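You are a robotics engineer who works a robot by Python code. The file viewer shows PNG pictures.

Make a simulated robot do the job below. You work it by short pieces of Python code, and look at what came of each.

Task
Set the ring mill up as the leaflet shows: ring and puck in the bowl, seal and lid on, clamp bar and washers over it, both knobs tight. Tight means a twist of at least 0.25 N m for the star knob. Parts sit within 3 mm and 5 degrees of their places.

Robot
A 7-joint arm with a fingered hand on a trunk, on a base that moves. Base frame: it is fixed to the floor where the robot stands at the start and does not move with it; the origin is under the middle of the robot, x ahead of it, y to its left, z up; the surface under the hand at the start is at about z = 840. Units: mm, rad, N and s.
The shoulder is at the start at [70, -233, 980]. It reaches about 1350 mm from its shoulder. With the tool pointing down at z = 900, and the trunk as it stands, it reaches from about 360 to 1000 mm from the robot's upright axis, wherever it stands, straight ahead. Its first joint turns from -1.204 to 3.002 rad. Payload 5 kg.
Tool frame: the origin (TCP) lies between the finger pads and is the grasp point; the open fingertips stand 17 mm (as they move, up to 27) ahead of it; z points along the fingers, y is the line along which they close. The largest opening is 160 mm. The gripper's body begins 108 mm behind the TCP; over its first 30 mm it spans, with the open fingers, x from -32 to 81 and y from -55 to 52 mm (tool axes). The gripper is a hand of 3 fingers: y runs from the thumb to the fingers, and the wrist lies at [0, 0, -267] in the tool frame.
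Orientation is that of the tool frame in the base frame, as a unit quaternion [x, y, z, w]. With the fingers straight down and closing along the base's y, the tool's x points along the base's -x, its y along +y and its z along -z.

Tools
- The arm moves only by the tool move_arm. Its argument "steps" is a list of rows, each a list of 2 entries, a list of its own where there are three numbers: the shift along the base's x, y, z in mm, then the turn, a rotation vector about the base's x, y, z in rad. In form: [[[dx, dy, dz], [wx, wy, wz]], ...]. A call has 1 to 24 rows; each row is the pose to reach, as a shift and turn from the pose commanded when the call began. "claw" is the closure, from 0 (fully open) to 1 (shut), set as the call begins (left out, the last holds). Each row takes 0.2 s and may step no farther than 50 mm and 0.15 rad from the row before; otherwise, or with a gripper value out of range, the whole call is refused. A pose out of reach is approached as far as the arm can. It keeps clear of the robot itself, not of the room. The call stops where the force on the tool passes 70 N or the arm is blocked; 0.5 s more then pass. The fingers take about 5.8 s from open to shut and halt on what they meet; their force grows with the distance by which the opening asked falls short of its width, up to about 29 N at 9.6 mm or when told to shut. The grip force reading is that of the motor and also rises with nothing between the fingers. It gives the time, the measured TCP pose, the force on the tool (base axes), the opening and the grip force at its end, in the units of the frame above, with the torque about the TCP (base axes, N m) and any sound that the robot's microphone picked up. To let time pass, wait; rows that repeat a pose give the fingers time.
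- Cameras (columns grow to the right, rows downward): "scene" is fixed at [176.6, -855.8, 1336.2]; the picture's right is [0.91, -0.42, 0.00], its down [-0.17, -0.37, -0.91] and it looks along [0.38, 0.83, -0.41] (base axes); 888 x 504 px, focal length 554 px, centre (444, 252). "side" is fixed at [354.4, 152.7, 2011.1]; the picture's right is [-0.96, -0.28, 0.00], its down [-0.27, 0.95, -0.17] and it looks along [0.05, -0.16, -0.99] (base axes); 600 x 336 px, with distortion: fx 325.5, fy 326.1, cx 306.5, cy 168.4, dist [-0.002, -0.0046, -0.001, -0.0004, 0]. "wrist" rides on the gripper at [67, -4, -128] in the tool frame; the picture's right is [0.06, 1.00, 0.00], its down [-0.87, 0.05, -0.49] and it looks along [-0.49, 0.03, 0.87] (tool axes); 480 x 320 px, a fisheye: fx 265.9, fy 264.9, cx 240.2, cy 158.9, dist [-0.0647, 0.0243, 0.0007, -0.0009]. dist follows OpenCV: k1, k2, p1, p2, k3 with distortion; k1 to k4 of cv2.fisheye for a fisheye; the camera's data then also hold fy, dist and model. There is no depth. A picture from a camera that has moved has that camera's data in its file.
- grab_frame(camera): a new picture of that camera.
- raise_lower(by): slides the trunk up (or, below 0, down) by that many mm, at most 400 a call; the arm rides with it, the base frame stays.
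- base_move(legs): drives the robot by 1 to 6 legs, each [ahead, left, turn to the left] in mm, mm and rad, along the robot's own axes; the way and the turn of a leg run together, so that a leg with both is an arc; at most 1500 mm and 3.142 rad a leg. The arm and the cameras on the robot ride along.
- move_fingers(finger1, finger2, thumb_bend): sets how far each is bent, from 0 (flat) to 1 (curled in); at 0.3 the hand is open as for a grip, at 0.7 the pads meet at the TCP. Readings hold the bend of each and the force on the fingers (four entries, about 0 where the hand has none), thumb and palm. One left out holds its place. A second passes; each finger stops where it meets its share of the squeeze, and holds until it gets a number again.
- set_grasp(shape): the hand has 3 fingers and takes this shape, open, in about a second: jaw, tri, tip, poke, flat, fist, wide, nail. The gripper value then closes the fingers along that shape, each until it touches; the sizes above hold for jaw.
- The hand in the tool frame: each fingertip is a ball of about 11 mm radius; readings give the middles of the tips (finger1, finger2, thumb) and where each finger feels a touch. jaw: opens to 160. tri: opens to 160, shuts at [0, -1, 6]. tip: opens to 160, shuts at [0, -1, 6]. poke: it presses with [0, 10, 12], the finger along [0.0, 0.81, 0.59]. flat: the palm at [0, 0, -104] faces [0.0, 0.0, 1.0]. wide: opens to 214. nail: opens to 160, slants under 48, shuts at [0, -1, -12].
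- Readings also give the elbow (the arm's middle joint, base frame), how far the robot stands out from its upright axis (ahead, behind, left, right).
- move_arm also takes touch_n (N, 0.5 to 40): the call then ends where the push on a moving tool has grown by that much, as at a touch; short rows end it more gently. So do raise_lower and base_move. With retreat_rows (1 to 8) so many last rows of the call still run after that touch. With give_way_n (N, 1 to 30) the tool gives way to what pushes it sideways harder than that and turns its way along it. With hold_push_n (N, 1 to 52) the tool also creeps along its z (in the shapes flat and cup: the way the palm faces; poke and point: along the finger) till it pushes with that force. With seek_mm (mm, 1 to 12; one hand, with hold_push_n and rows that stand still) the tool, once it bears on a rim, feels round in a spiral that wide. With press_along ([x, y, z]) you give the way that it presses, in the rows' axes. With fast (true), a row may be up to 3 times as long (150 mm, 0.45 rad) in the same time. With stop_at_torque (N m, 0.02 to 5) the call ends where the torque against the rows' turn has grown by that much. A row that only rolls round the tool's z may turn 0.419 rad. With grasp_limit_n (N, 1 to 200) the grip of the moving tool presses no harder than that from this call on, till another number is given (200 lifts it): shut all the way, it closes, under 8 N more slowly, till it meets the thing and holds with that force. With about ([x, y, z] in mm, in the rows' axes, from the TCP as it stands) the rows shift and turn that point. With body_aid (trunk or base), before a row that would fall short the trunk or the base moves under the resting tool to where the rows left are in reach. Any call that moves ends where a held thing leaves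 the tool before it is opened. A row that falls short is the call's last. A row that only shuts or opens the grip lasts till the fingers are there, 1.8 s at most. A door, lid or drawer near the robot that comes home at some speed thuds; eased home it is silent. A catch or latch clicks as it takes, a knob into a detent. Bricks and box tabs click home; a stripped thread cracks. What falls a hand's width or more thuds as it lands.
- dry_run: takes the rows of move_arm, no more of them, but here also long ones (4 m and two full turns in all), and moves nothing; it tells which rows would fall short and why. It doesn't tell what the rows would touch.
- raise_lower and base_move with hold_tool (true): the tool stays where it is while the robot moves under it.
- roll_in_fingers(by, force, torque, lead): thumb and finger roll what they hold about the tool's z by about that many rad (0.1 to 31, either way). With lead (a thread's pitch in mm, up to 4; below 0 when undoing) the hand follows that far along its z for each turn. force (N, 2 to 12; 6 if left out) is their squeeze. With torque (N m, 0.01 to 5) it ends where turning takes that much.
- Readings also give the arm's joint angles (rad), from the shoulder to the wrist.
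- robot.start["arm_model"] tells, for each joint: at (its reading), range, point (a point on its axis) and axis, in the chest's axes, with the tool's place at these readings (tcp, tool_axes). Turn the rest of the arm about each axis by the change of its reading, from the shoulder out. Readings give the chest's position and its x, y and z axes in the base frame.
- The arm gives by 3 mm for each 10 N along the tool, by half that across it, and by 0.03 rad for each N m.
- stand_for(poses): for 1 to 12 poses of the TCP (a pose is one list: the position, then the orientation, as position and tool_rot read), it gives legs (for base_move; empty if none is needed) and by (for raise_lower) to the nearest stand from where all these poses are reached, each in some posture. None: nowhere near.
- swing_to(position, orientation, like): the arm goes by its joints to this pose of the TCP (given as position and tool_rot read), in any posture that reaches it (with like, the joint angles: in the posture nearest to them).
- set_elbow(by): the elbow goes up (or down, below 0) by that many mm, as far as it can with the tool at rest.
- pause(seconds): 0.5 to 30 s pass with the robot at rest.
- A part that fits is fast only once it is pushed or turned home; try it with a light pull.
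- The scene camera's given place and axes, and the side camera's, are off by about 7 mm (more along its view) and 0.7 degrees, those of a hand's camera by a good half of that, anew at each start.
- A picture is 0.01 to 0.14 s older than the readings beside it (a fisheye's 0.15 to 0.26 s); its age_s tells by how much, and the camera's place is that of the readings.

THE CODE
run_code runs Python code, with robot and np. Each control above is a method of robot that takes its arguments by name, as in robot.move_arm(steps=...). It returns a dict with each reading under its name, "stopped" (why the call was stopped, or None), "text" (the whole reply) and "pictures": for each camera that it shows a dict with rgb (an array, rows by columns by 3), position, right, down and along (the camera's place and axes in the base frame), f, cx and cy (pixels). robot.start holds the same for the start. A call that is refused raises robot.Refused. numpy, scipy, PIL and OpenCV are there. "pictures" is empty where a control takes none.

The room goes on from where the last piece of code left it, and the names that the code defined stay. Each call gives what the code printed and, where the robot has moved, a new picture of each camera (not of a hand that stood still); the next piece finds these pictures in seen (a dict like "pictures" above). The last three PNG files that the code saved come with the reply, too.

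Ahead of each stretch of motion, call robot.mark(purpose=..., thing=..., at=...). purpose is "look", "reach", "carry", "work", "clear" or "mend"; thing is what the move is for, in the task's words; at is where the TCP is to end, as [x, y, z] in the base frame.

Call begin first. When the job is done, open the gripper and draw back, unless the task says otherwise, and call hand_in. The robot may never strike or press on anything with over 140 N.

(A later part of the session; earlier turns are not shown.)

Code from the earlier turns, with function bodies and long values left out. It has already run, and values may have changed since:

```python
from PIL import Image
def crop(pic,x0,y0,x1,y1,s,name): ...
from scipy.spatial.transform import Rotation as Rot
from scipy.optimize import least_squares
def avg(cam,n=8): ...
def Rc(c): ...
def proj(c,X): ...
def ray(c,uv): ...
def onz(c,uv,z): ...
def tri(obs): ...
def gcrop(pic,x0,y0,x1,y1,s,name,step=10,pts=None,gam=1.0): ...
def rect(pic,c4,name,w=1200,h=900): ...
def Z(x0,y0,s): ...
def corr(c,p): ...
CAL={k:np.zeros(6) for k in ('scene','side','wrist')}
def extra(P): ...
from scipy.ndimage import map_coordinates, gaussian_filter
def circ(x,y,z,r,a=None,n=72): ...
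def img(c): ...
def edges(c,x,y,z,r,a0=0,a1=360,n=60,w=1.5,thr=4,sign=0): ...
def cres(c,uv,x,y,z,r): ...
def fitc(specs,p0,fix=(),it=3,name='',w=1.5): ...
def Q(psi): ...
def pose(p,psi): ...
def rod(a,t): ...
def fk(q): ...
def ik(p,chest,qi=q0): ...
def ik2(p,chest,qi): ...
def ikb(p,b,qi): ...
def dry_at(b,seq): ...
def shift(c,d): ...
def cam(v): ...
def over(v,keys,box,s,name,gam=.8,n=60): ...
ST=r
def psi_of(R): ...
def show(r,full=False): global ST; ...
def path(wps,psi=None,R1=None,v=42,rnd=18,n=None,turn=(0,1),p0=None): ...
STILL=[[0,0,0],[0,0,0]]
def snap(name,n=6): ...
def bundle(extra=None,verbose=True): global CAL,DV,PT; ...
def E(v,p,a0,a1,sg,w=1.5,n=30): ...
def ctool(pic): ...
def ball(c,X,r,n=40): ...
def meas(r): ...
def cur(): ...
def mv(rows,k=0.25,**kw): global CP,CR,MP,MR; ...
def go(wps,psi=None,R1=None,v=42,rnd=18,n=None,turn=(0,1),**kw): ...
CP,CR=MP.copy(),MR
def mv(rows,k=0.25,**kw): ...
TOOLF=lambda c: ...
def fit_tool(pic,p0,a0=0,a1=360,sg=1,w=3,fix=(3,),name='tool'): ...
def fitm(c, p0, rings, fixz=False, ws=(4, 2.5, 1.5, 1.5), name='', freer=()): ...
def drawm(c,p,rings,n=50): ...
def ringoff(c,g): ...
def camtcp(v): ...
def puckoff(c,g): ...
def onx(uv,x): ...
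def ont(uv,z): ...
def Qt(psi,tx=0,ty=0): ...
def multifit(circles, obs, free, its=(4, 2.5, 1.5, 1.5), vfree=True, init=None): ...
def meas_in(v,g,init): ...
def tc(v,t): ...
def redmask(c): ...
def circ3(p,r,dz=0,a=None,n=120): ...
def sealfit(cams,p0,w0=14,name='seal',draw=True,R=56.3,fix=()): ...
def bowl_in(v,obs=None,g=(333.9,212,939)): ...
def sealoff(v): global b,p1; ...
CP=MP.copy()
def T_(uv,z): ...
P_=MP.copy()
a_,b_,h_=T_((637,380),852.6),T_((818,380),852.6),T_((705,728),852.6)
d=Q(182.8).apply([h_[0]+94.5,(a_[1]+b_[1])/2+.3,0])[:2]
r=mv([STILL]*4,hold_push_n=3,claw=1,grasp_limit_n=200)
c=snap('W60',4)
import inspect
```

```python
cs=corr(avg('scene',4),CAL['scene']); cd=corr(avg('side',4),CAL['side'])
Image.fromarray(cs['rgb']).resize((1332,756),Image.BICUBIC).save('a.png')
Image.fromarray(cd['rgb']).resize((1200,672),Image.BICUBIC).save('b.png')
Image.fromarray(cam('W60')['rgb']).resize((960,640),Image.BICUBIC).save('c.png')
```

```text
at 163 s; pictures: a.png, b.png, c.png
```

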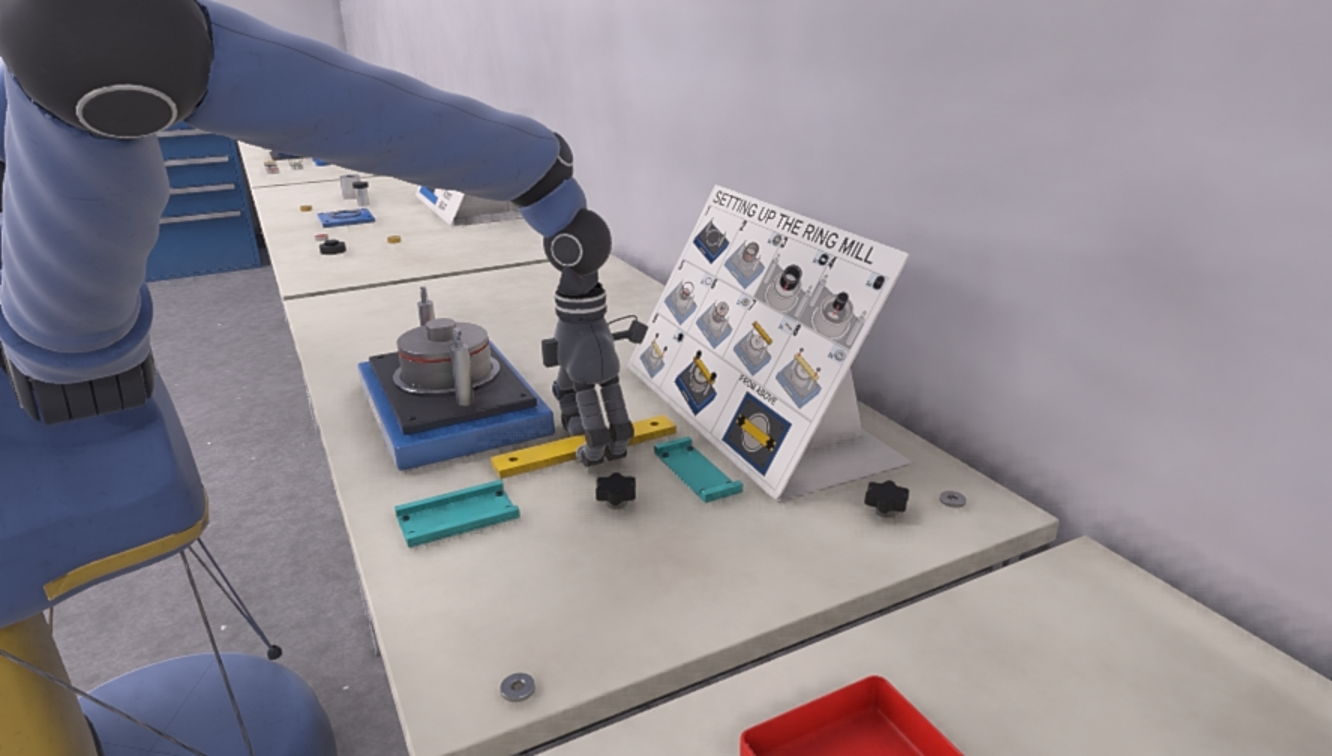

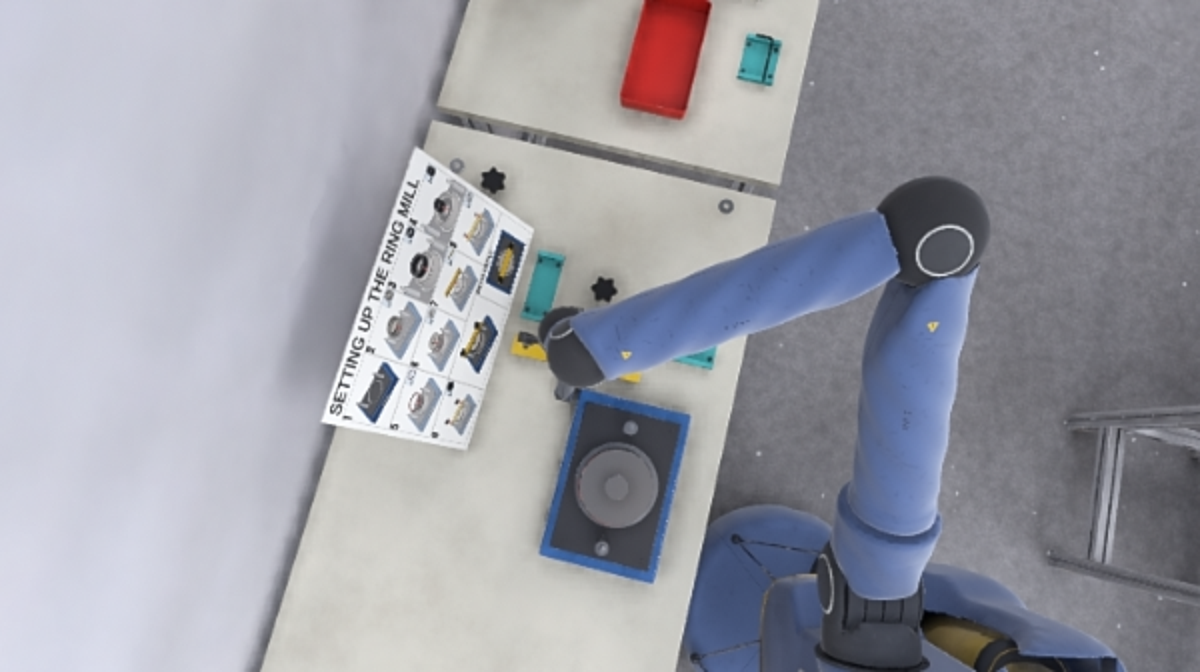

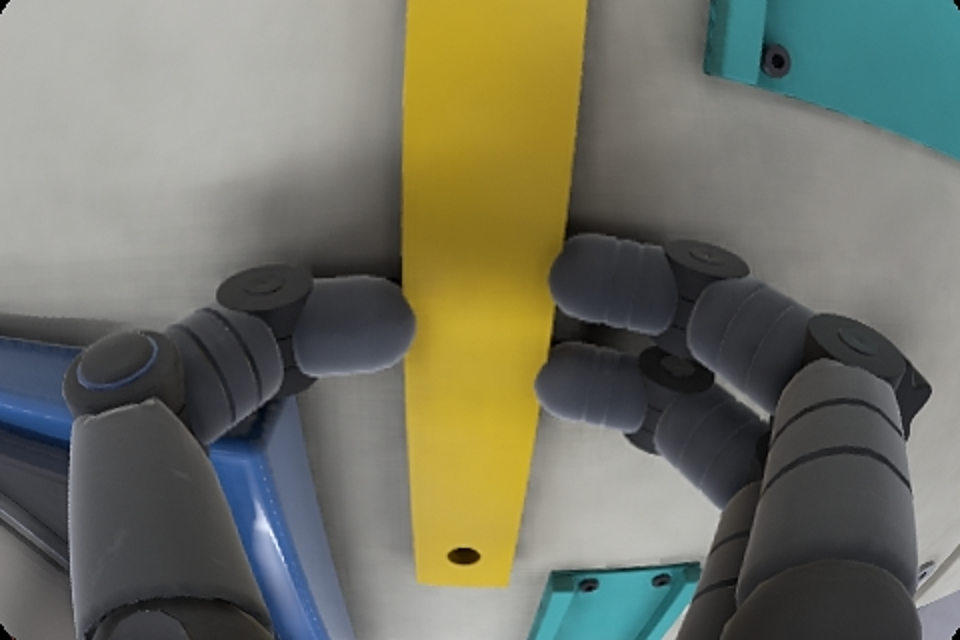

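```python
robot.mark(purpose='carry',thing='clamp bar',at=[334,212,965])
r=mv([[[0,0,z],[0,0,0]] for z in (2,6,12,20,28,34)])
c=snap('W61',4)
Image.fromarray(c['rgb']).resize((960,640),Image.BICUBIC).save('c.png')
cs=corr(avg('scene',4),CAL['scene'])
gcrop(cs,300,230,480,350,6,'a.png',step=0)
```

```text
t 165.1 stop: None | p [465.2, 21.5, 870.5] psi -177.36 z [-0.0039, -0.0041] F [-0.8, -0.2, -8.9] M [-0.04, -0.02, 0.01] w 29.0 g 29.3
   tips [[15.9, 24.0, -12.5], [-15.1, 24.0, -11.9], [0.0, -28.2, -12.9]] ff [11.5, 12.2, 0.0, 0.1, 23.6, 0.1] bend [0.69, 0.69, 0.52] q [-0.019, 2.292, -0.033, 2.065, -1.14, 0.588, -2.314]
    {'touch': [[14.7, 15.9, -12.0], [-14.9, 17.0, -11.6], [1.2, -18.7, -12.2]], "joints allow a turn about the tool's z of": [5.236, -0.698]}
   meas [464.22  20.79 870.04] psi -177.35 meas-cmd [-1.73  1.9  -0.87] [-0.01 -0.02 -0.13]
at 165 s; pictures: scene, wrist, side, c.png, a.png
```

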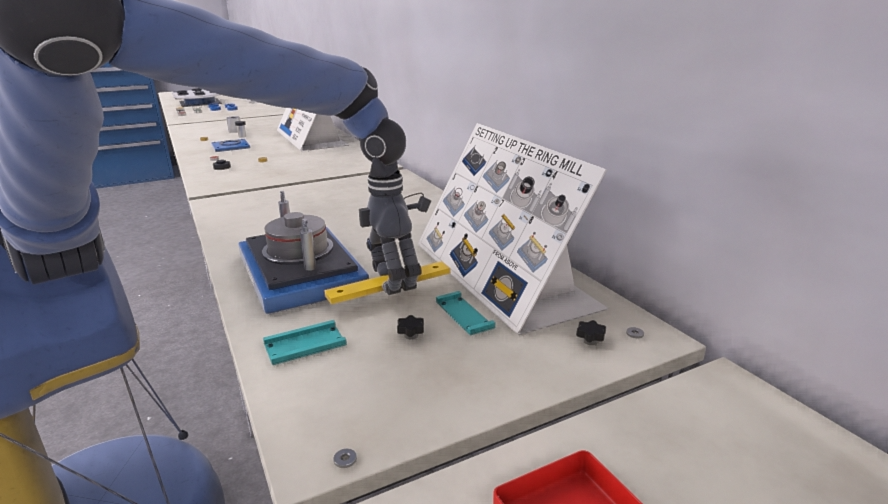

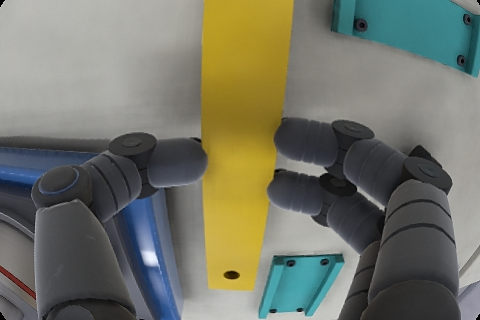

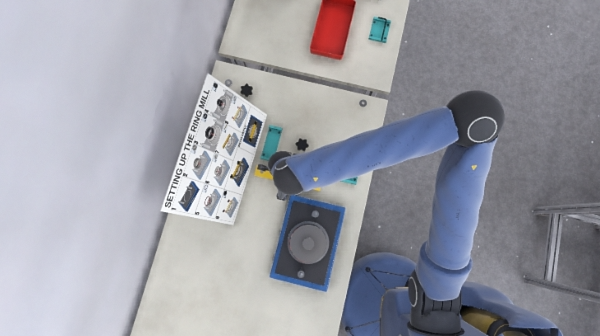

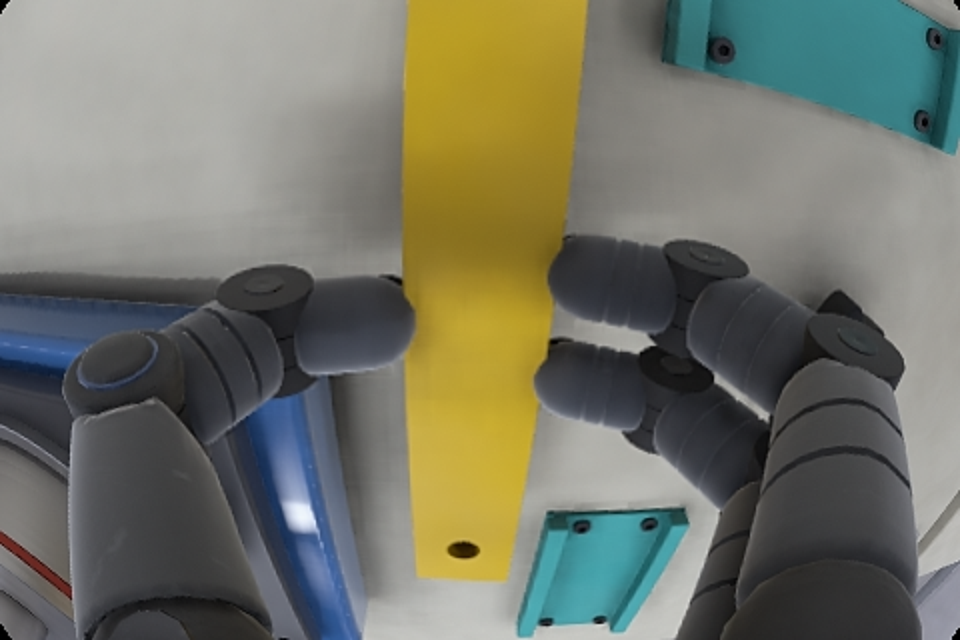

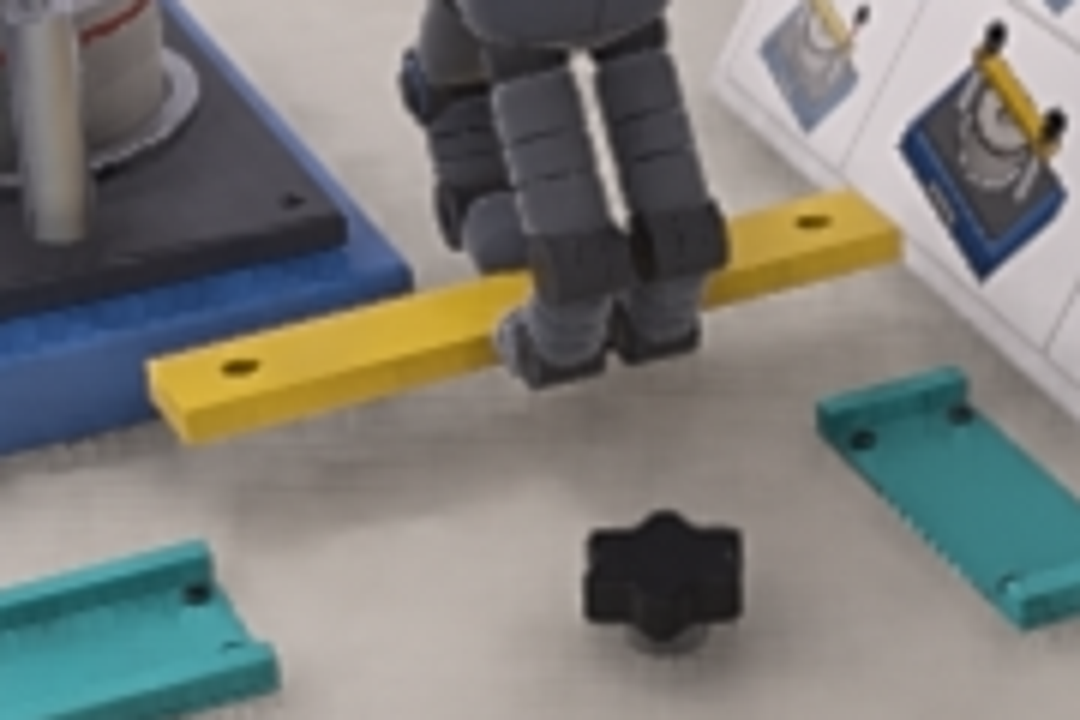

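```python
r=go([[460,22,1012],[400,110,1020],[334,212,1014],[333,212,1002]],psi=92.5,v=24,rnd=22,turn=(0.3,0.92))
c=snap('W62',6)
Image.fromarray(c['rgb']).resize((960,640),Image.BICUBIC).save('c.png')
cs=corr(avg('scene',8),CAL['scene'])
gcrop(cs,240,160,380,280,7,'a.png',step=0)
```

```text
t 169.7 stop: None | p [333.3, 212.7, 1002.1] psi 92.43 z [-0.0055, -0.0086] F [-0.9, -0.4, -7.5] M [0.0, 0.0, -0.01] w 28.7 g 29.0
   tips [[15.9, 24.0, -12.5], [-15.1, 24.0, -11.9], [0.0, -28.2, -12.9]] ff [11.4, 12.2, 0.0, 0.0, 23.5, 0.0] bend [0.69, 0.69, 0.52] q [0.052, 2.375, 0.454, 2.302, -1.236, 0.874, -0.298]
    {'touch': [[14.9, 15.9, -11.1], [-14.2, 17.9, -12.0], [0.0, -20.2, -13.1]], "joints allow a turn about the tool's z of": [3.316, -2.618]}
   meas [ 333.35  212.83 1002.24] psi 92.39 meas-cmd [0.35 0.83 0.24] [-0.52  0.25 -0.11]
at 170 s; pictures: scene, wrist, side, c.png, a.png
```

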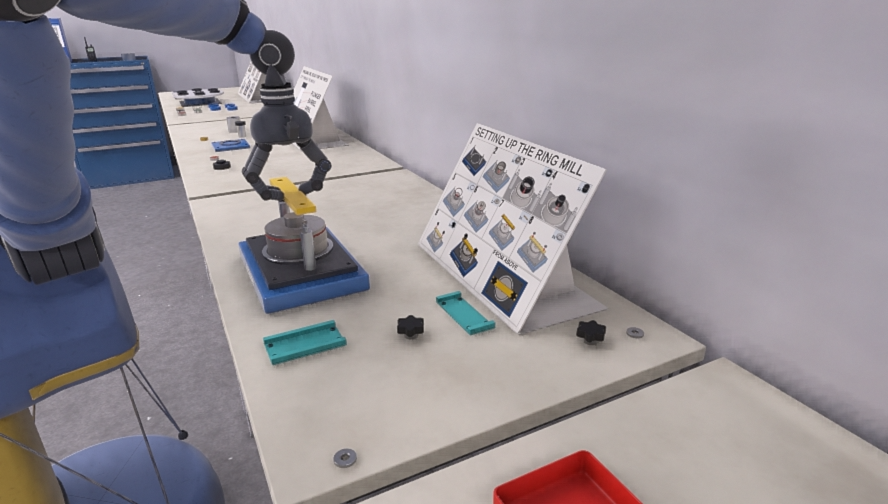

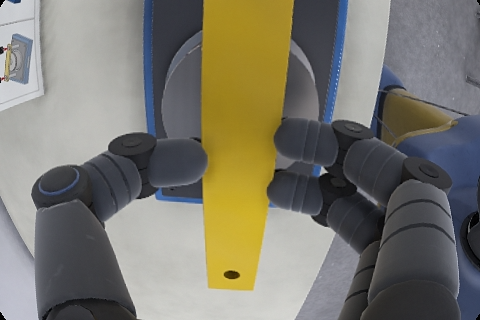

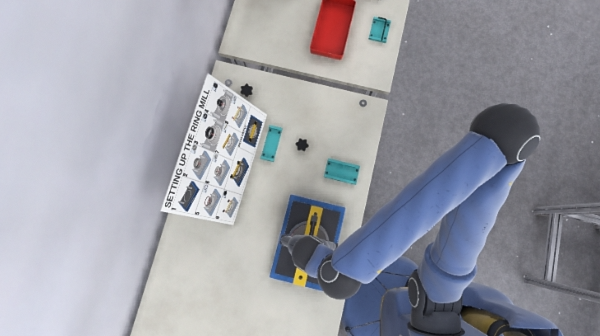

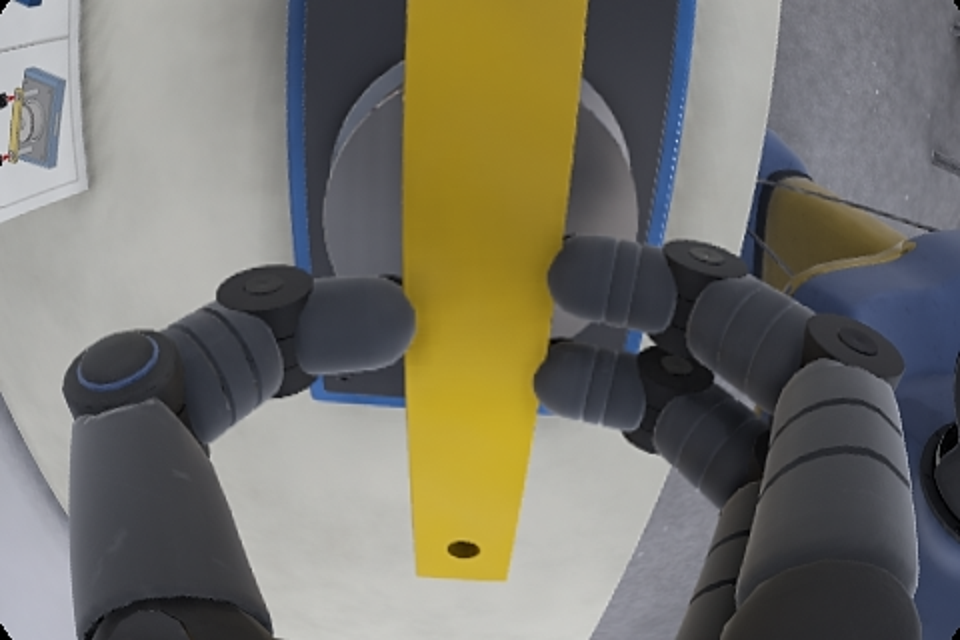

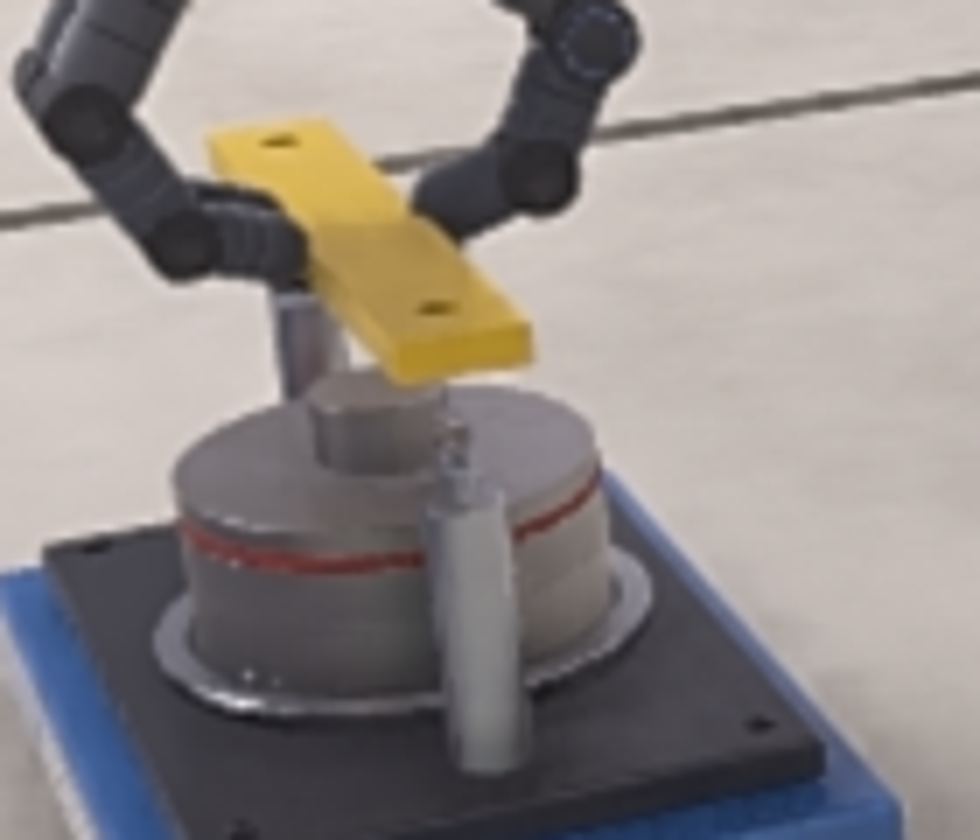

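```python
cs=corr(avg('scene',12),CAL['scene']); cd=corr(avg('side',12),CAL['side']); cw=cam('W62')
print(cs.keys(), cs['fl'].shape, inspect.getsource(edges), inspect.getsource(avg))
print(camtcp('W62')[0], psi_of(camtcp('W62')[1]), camtcp('W62')[1].apply([0,0,1]))
def seg(a,b,n=30): return np.linspace(a,b,n)
P=[PT['pl1'],PT['pl2'],PT['pl3'],PT['pl4']]
X=np.vstack([seg(P[i],P[(i+1)%4],40) for i in range(4)]+[circ(334,211.9,945.6,62)]+[circ(*PT['postR'],11),circ(*PT['postL'],11),circ(338,117.5,989,4),circ(329.8,306.4,989,4)])
gcrop(cw,120,0,380,300,3.4,'c.png',step=0,pts=proj(cw,X))
gcrop(cd,260,185,355,300,8,'b.png',step=0,pts=proj(cd,X))
gcrop(cs,255,165,345,275,9,'a.png',step=0,pts=proj(cs,X))
```

```text
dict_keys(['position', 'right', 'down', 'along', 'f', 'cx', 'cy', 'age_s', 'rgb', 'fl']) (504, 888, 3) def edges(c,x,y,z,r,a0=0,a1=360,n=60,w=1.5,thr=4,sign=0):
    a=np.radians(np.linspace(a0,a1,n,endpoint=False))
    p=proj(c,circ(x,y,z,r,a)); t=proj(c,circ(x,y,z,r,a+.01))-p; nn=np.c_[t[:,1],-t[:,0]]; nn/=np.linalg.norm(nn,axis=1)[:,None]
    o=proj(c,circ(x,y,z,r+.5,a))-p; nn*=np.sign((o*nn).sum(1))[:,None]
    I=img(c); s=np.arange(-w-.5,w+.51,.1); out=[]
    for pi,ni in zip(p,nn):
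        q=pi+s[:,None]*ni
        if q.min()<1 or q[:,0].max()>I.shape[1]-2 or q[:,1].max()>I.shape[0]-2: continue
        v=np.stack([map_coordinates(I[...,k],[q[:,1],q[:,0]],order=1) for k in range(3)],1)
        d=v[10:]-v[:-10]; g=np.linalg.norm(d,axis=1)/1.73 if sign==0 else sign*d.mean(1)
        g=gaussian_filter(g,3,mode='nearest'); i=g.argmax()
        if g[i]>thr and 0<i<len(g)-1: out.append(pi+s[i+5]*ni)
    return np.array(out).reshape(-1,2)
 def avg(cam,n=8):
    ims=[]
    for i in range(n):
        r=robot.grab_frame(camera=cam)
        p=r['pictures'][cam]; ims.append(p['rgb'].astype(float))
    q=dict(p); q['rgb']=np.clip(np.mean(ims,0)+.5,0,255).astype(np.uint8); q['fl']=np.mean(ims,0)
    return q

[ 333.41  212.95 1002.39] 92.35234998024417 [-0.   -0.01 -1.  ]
at 170 s; pictures: c.png, b.png, a.png
```

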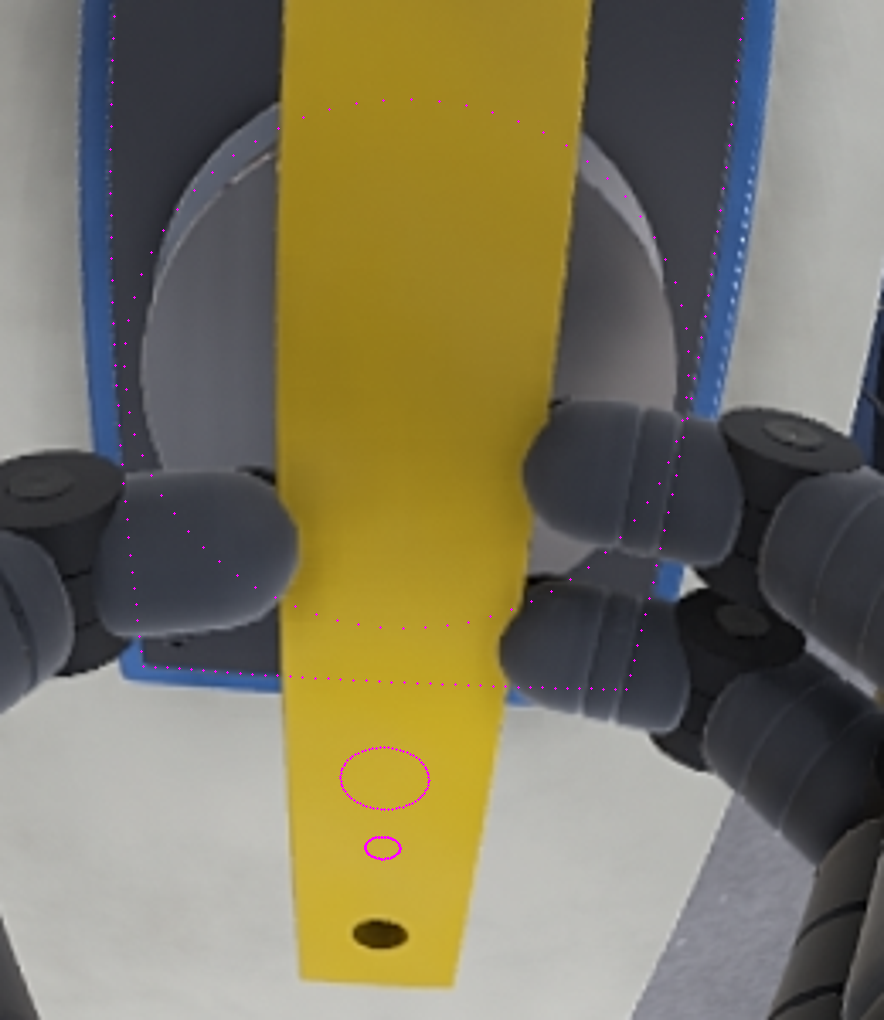

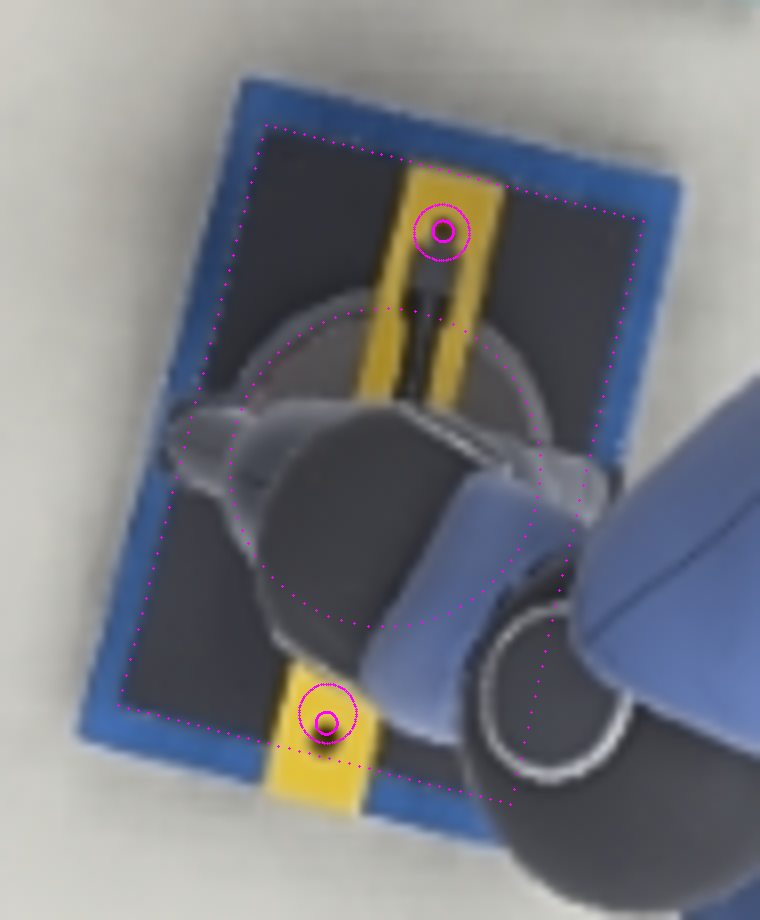

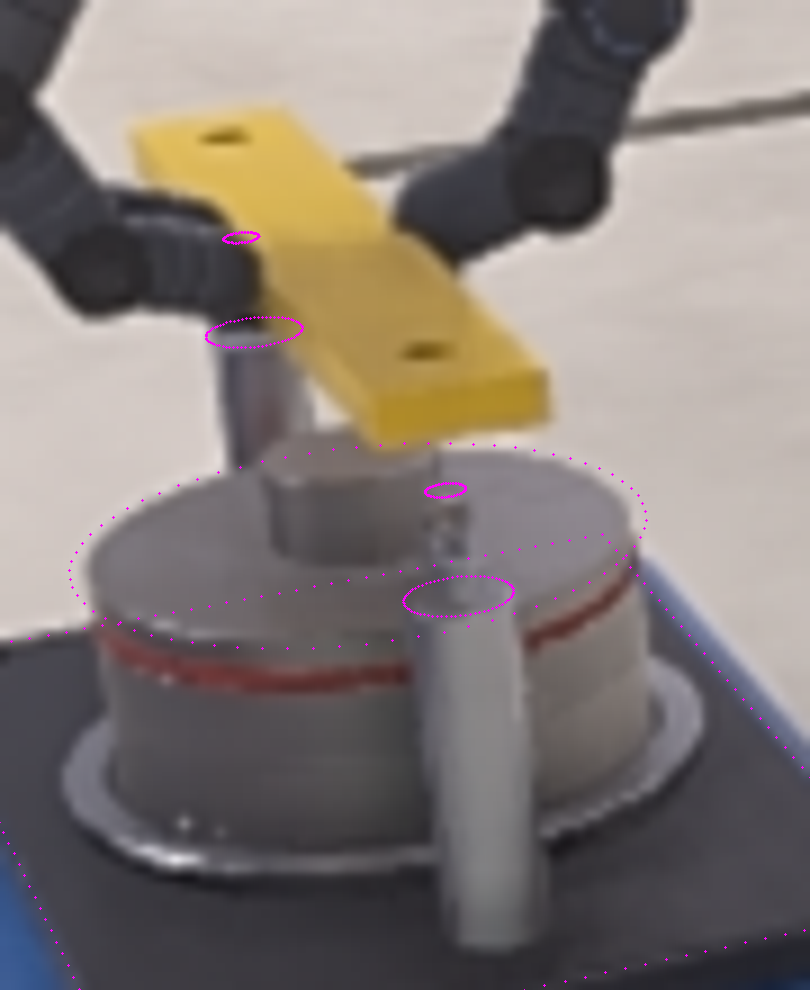

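```python
def blob(c,uv,r=3,ch=0):
    I=img(c)[...,ch]; x,y=uv
    for _ in range(3):
        xs,ys=np.meshgrid(np.arange(-r,r+.01,.25)+x,np.arange(-r,r+.01,.25)*1.0+y)
        v=map_coordinates(I,[ys,xs],order=1); m=(xs-x)**2+(ys-y)**2<=r*r
        bg=np.percentile(v[m],70); w=np.clip(bg-v-0.25*(bg-v[m].min()),0,None)*m
        x,y=(w*xs).sum()/w.sum(),(w*ys).sum()/w.sum()
    return np.array([x,y])
sA=blob(cs,Z(255,165,9)(427,352),2.8); sB=blob(cs,Z(255,165,9)(224,137),2.8)
dB=blob(cd,Z(260,185,8)(326,740),3); wB=blob(cw,Z(120,0,3.4)(381,934),11)
print(sA,sB,dB,wB)
print('B s+d',tri([(cs,sB),(cd,dB)]),'B w+d',tri([(cw,wB),(cd,dB)]),'all',tri([(cs,sB),(cd,dB),(cw,wB)]))
for z in (1011,1013,1015,1017):
    print(z,'A',onz(cs,sA,z),'B',onz(cs,sB,z),onz(cd,dB,z),onz(cw,wB,z))
def ledges(c,a,b,n=20,w=2,ch=None,thr=3):
    X=np.linspace(a,b,n); p=proj(c,X); t=proj(c,X+(np.array(b)-a)*1e-3)-p; nn=np.c_[t[:,1],-t[:,0]]; nn/=np.linalg.norm(nn,axis=1)[:,None]
    I=img(c); s=np.arange(-w-.5,w+.51,.1); out=[]
    for pi,ni in zip(p,nn):
        q=pi+s[:,None]*ni
        if q.min()<1 or q[:,0].max()>I.shape[1]-2 or q[:,1].max()>I.shape[0]-2: continue
        v=np.stack([map_coordinates(I[...,k],[q[:,1],q[:,0]],order=1) for k in range(3)],1)
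        d=v[10:]-v[:-10]; g=np.linalg.norm(d,axis=1)/1.73 if ch is None else abs(d@np.array(ch))
        g=gaussian_filter(g,3,mode='nearest'); i=g.argmax()
        if g[i]>thr and 0<i<len(g)-1: out.append(pi+s[i+5]*ni)
    return np.array(out).reshape(-1,2)
# mill frame: u along posts (R->L), v = toward +x
ang=np.radians(92.5); U=np.array([np.cos(ang),np.sin(ang),0]); V=np.array([np.sin(ang),-np.cos(ang),0]); O=np.array([333.9,211.9,0])
def M3(u,v,z): return O+U*u+V*v+np.array([0,0,z])
def toM(p): p=np.atleast_2d(p)-O; return np.c_[p@U,p@V,p[:,2]]
def linefit(c,u0,u1,v,z,w=3,name=''):
    e=ledges(c,M3(u0,v,z),M3(u1,v,z),30,w); q=toM(np.array([np.ravel(onz(c,p,z)) for p in e]))
    f=least_squares(lambda x:x[0]+x[1]*q[:,0]-q[:,1],[v,0],loss='cauchy',f_scale=.3)
    print(name,'n',len(e),'v at u0 %.2f u1 %.2f slope deg %.2f res %.2f'%(f.x[0]+f.x[1]*u0,f.x[0]+f.x[1]*u1,np.degrees(f.x[1]),np.median(abs(f.fun))))
def endfit(c,v0,v1,u,z,w=3,name=''):
    e=ledges(c,M3(u,v0,z),M3(u,v1,z),15,w); q=toM(np.array([np.ravel(onz(c,p,z)) for p in e])); print(name,'n',len(e),'u %.2f sd %.2f'%(np.median(q[:,0]),q[:,0].std()))
print(toM([PT[k] for k in ('pl1','pl2','pl3','pl4','postR','postL','studR','studL')]))
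for v in (18,-18):
    linefit(cw,-70,-28,v,1015,6,'w bar near'); linefit(cw,45,112,v,1012,4,'w bar far')
for v in (83,-83): linefit(cw,-80,30,v,889,2,'w plate')
for v in (18,-18):
    linefit(cd,-112,-45,v,1016,2,'d bar A'); linefit(cd,88,113,v,1012,2,'d bar B')
endfit(cd,-13,13,-117,1016,2,'d endA'); endfit(cd,-13,13,117,1012,2,'d endB'); endfit(cw,-13,13,117,1012,3,'w endB')
linefit(cd,-115,-30,83,889,1.5,'d plate'); linefit(cd,30,115,83,889,1.5,'d plate'); linefit(cd,-115,-35,-83,889,1.5,'d plate')
endfit(cd,28,75,-123,889,1.5,'d plA');endfit(cd,-28,-75,-123,889,1.5,'d plA'); endfit(cd,28,75,123,889,1.5,'d plB'); endfit(cw,42,78,123,889,1.5,'w plB')
```

```text
[301.6  203.61] [279.56 179.8 ] [300.17 276.91] [231.36 274.36]
B s+d (array([ 329.43,  308.33, 1012.7 ]), [array([-0.1,  0. ]), array([-0.1, -0. ])]) B w+d (array([ 329.44,  308.32, 1013.06]), [array([0.3, 0. ]), array([-0.1, -0. ])]) all (array([ 329.51,  308.39, 1012.81]), [array([-0.1, -0.1]), array([-0.1, -0. ]), array([ 0.2, -0.2])])
1011 A [[ 340.87  140.3  1011.  ]] B [[ 330.42  314.17 1011.  ]] [[ 329.17  308.63 1011.  ]] [[ 329.48  311.21 1011.  ]]
1013 A [[ 339.9   134.39 1013.  ]] B [[ 329.51  307.22 1013.  ]] [[ 329.22  308.32 1013.  ]] [[ 329.66  308.41 1013.  ]]
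1015 A [[ 338.93  128.48 1015.  ]] B [[ 328.6   300.27 1015.  ]] [[ 329.27  308.   1015.  ]] [[ 329.84  305.61 1015.  ]]
1017 A [[ 337.96  122.57 1017.  ]] B [[ 327.69  293.32 1017.  ]] [[ 329.33  307.68 1017.  ]] [[ 330.02  302.81 1017.  ]]
[[-123.59   82.65  888.94]
 [-121.99  -83.78  889.01]
 [ 123.37  -83.15  888.89]
 [ 123.65   83.61  888.84]
 [ -94.54   -0.01  965.9 ]
 [  94.59    0.01  965.74]
 [ -93.85    0.41  988.49]
 [  93.65   -0.03  989.39]]
w bar near n 30 v at u0 18.92 u1 18.53 slope deg -0.53 res 0.08
w bar far n 30 v at u0 18.56 u1 18.03 slope deg -0.45 res 0.13
w bar near n 29 v at u0 -17.99 u1 -17.97 slope deg 0.03 res 0.07
w bar far n 30 v at u0 -18.03 u1 -17.85 slope deg 0.15 res 0.09
w plate n 30 v at u0 82.95 u1 83.43 slope deg 0.25 res 0.26
w plate n 22 v at u0 -84.01 u1 -82.40 slope deg 0.83 res 0.48
d bar A n 30 v at u0 18.28 u1 18.34 slope deg 0.05 res 0.30
d bar B n 30 v at u0 18.13 u1 17.94 slope deg -0.44 res 0.27
d bar A n 30 v at u0 -18.23 u1 -18.57 slope deg -0.29 res 0.33
d bar B n 30 v at u0 -18.37 u1 -19.60 slope deg -2.81 res 0.32
d endA n 15 u -116.40 sd 0.43
d endB n 15 u 119.26 sd 0.20
w endB n 15 u 120.02 sd 0.30
d plate n 30 v at u0 83.54 u1 82.08 slope deg -0.98 res 0.51
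d plate n 29 v at u0 83.97 u1 84.49 slope deg 0.35 res 0.34
d plate n 30 v at u0 -84.20 u1 -83.94 slope deg 0.19 res 0.27
d plA n 15 u -123.68 sd 0.67
d plA n 15 u -123.34 sd 0.90
d plB n 15 u 123.96 sd 0.44
w plB n 15 u 123.44 sd 0.31
at 170 s; pictures: none, as the robot has not moved
```

```python
R1=Rot.from_rotvec(V*np.radians(1.5)+U*np.radians(-0.2))*CR
r=go([CP+U*(-1.8)+[0,0,-10]],R1=R1,n=3)
def barmeas(name):
    global cs,cd,cw
    cw=snap(name,6); cs=corr(avg('scene',10),CAL['scene']); cd=corr(avg('side',10),CAL['side'])
    zt=MP[2]+13.2
    sA=blob(cs,proj(cs,M3(-94.5,0,zt)[None])[0],2.8); sB=blob(cs,proj(cs,M3(94.5,0,zt)[None])[0],2.8)
    dB=blob(cd,proj(cd,M3(94.5,0,zt)[None])[0],3); wB=blob(cw,(231.4,274.4),11)
    B=tri([(cs,sB),(cd,dB),(cw,wB)]); print('wB',wB,'B',toM(B[0]),B[1]); B=B[0]
    zs=np.arange(zt-8,zt+8,.1); A=np.vstack([onz(cs,sA,z) for z in zs]); A=A[np.argmin(abs(np.linalg.norm(A-B,axis=1)-189.1))]; print('A',toM(A))
    for v in (18,-18):
        linefit(cw,-70,-28,v,A[2]*.75+B[2]*.25,6,'w bar near'); linefit(cw,45,112,v,B[2],4,'w bar far')
    for v in (83,-83): linefit(cw,-80,30,v,889,2,'w plate')
    endfit(cd,-13,13,-118,A[2],2,'d endA'); endfit(cd,-13,13,118,B[2],2,'d endB'); endfit(cw,-13,13,118,B[2],3,'w endB')
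    gcrop(cs,255,165,345,275,9,'a.png',step=0)
barmeas('W63')
```

```text
t 170.6 stop: None | p [333.7, 209.2, 991.4] psi 92.27 z [0.0024, 0.0198] F [-0.6, -0.6, -7.6] M [0.01, 0.01, 0.05] w 28.0 g 29.0
   tips [[15.9, 24.0, -12.5], [-15.1, 24.0, -11.9], [0.0, -28.2, -12.9]] ff [11.1, 12.6, 0.0, 0.0, 23.2, 0.1] bend [0.69, 0.69, 0.52] q [0.061, 2.337, 0.442, 2.321, -1.223, 0.852, -0.283]
    {'touch': [[14.6, 15.8, -11.4], [-14.9, 17.3, -12.2], [-0.2, -20.0, -13.4]], "joints allow a turn about the tool's z of": [3.316, -2.618]}
   meas [332.96 209.68 991.02] psi 92.29 meas-cmd [-0.21 -0.73 -1.04] [-0.23 -0.14 -0.19]
wB [231.41 276.26] B [[  94.21   -0.95 1005.76]] [array([-0.2,  0.2]), array([ 0. , -0.1]), array([-0.7,  0.4])]
A [[ -94.84   -0.71 1002.32]]
w bar near n 30 v at u0 17.03 u1 16.83 slope deg -0.28 res 0.06
w bar far n 30 v at u0 16.63 u1 17.04 slope deg 0.35 res 0.08
w bar near n 30 v at u0 -18.83 u1 -19.02 slope deg -0.26 res 0.06
w bar far n 30 v at u0 -18.73 u1 -18.99 slope deg -0.22 res 0.11
w plate n 30 v at u0 81.95 u1 83.27 slope deg 0.69 res 0.21
w plate n 25 v at u0 -82.67 u1 -82.12 slope deg 0.28 res 0.28
d endA n 15 u -118.61 sd 0.31
d endB n 15 u 116.87 sd 1.13
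w endB n 15 u 117.14 sd 0.26
at 171 s; pictures: scene, wrist, side, a.png
```

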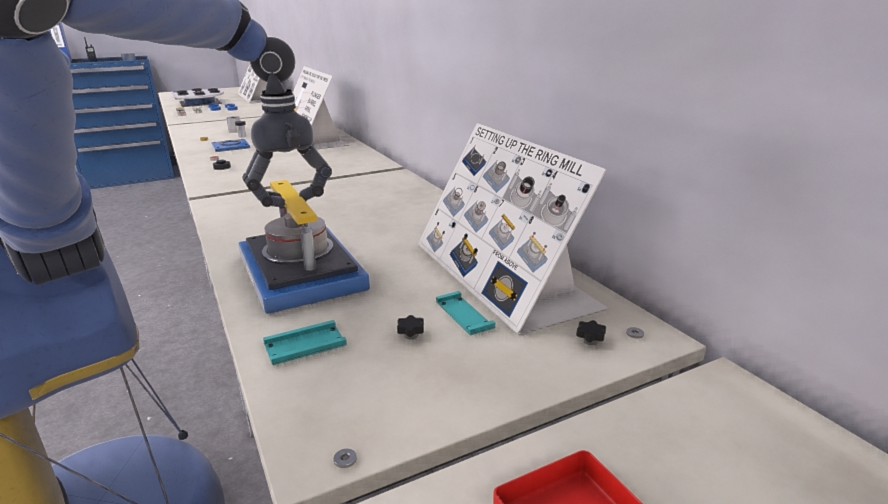

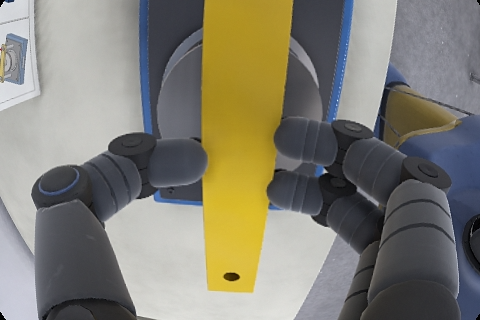

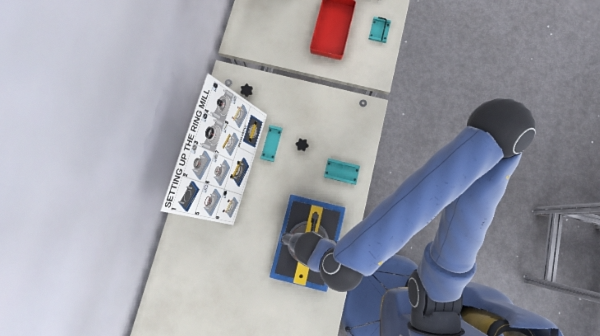

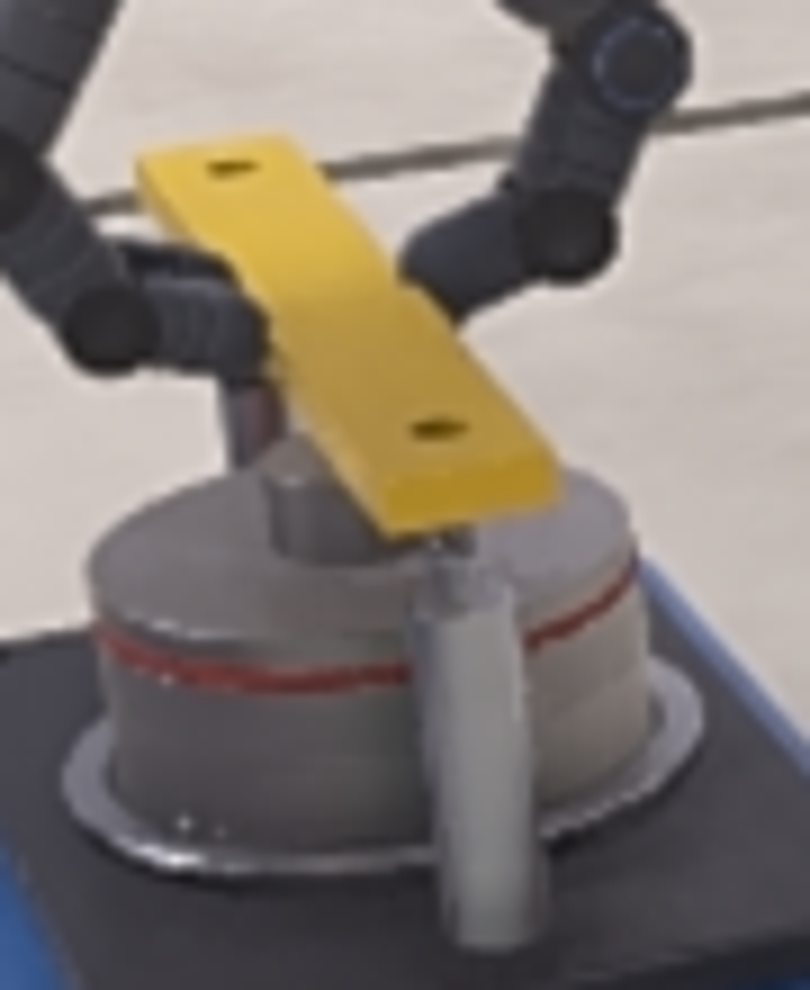

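```python
d=V*0.8+U*0.4; w=V*np.radians(-0.6)
rows=[[(d+[0,0,-z]).tolist(),(w*min(1,z/4)).tolist()] for z in (1,3,5,8,12,16,20,23,25,27,28.5)]
r=mv(rows,touch_n=4)
cs=corr(avg('scene',8),CAL['scene']); gcrop(cs,255,165,345,275,9,'a.png',step=0)
```

```text
t 172.8 stop: stopped in row 8: the force on the tool changed by as much as was asked; the commanded pose now lies on the row's line, as far along as the tool got | p [336.0, 210.4, 974.5] psi 92.11 z [0.0055, 0.0086] F [-3.4, -1.7, -4.9] M [0.02, -0.01, -0.01] w 28.1 g 29.2
   tips [[15.9, 24.0, -12.5], [-15.1, 24.0, -11.9], [0.0, -28.2, -12.9]] ff [12.8, 13.8, 0.0, 0.0, 22.8, 0.1] bend [0.69, 0.69, 0.52] q [0.038, 2.334, 0.438, 2.34, -1.208, 0.815, -0.262]
    {'touch': [[15.1, 17.2, -12.6], [-15.0, 17.2, -12.2], [-0.5, -19.2, -13.3]], "joints allow a turn about the tool's z of": [3.142, -2.618], 'stopped in row 8': "the force on the tool changed by as much as was asked; the commanded pose now lies on the row's line, as far along as the tool got"}
   meas [335.77 211.11 974.08] psi 92.19 meas-cmd [ 1.87  0.45 10.78] [-0.17 -0.25 -0.23]
   TEXT: ['touch: [[15.1, 17.2, -12.6], [-15.0, 17.2, -12.2], [-0.5, -19.2, -13.3]]', "joints allow a turn about the tool's z of: [3.142, -2.618]", "stopped in row 8: the force on the tool changed by as much as was asked; the commanded pose now lies on the row's line, as far along as the tool got"]
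at 173 s; pictures: scene, wrist, side, a.png
```

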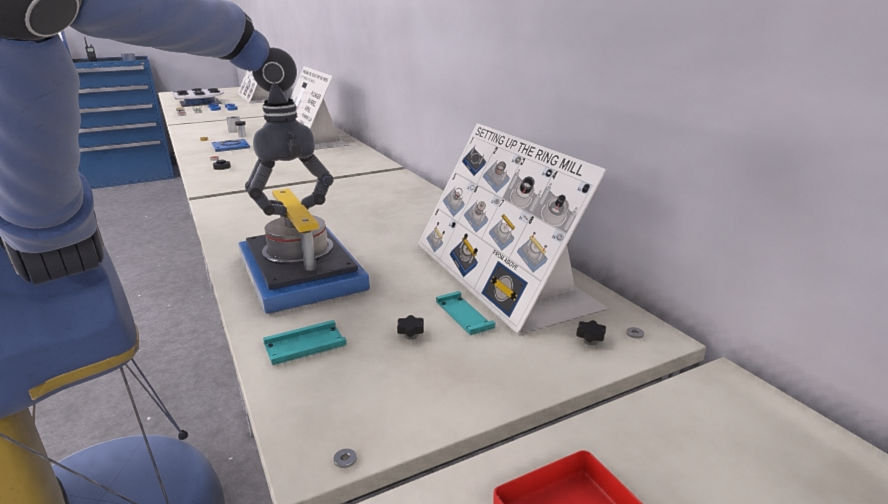

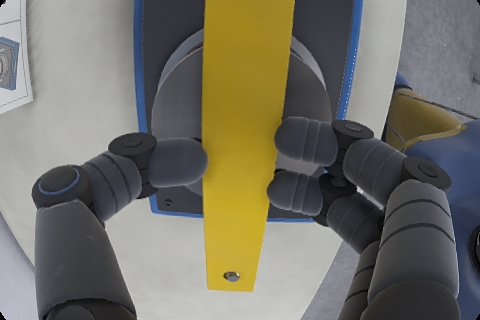

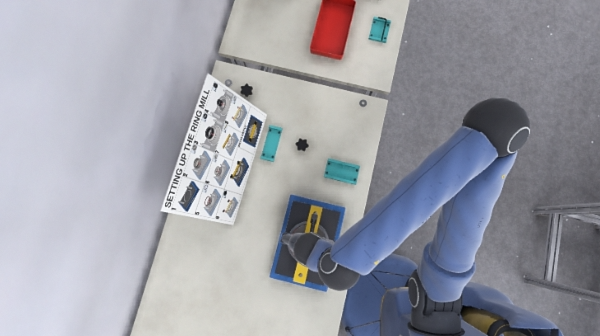

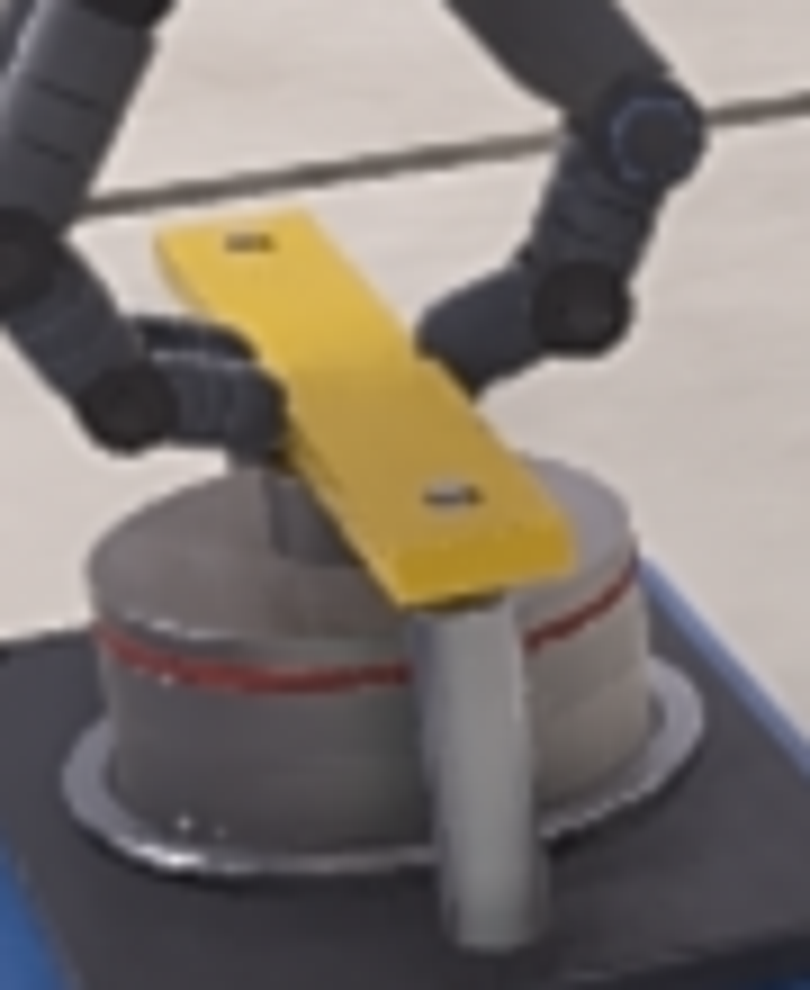

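```python
CP=MP.copy()
d=V*(-1.4)+U*(-0.3)
rows=[[(d+[0,0,-z]).tolist(),[0,0,0]] for z in (2,5,8,10,11.5,13)]
r=mv(rows,touch_n=8)
cs=corr(avg('scene',8),CAL['scene']); gcrop(cs,255,165,345,275,9,'a.png',step=0)
```

```text
t 173.9 stop: stopped in row 3: the force on the tool changed by as much as was asked; the commanded pose now lies on the row's line, as far along as the tool got | p [333.5, 210.9, 972.9] psi 92.27 z [0.0055, 0.0086] F [0.0, 0.5, -7.1] M [0.0, 0.03, -0.01] w 27.9 g 28.5
   tips [[15.9, 24.0, -12.5], [-15.1, 24.0, -11.9], [0.0, -28.2, -12.9]] ff [11.1, 12.7, 0.0, 0.1, 23.3, 0.1] bend [0.69, 0.69, 0.52] q [0.04, 2.332, 0.438, 2.344, -1.206, 0.817, -0.258]
    {'touch': [[15.2, 16.2, -11.4], [-14.9, 16.6, -12.0], [0.6, -18.8, -12.0]], "joints allow a turn about the tool's z of": [3.142, -2.618], 'stopped in row 3': "the force on the tool changed by as much as was asked; the commanded pose now lies on the row's line, as far along as the tool got"}
   meas [333.94 211.21 973.69] psi 92.28 meas-cmd [-0.44  0.46 12.61] [-0.    0.08  0.08]
   TEXT: ['touch: [[15.2, 16.2, -11.4], [-14.9, 16.6, -12.0], [0.6, -18.8, -12.0]]', "joints allow a turn about the tool's z of: [3.142, -2.618]", "stopped in row 3: the force on the tool changed by as much as was asked; the commanded pose now lies on the row's line, as far along as the tool got"]
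at 174 s; pictures: scene, wrist, side, a.png
```

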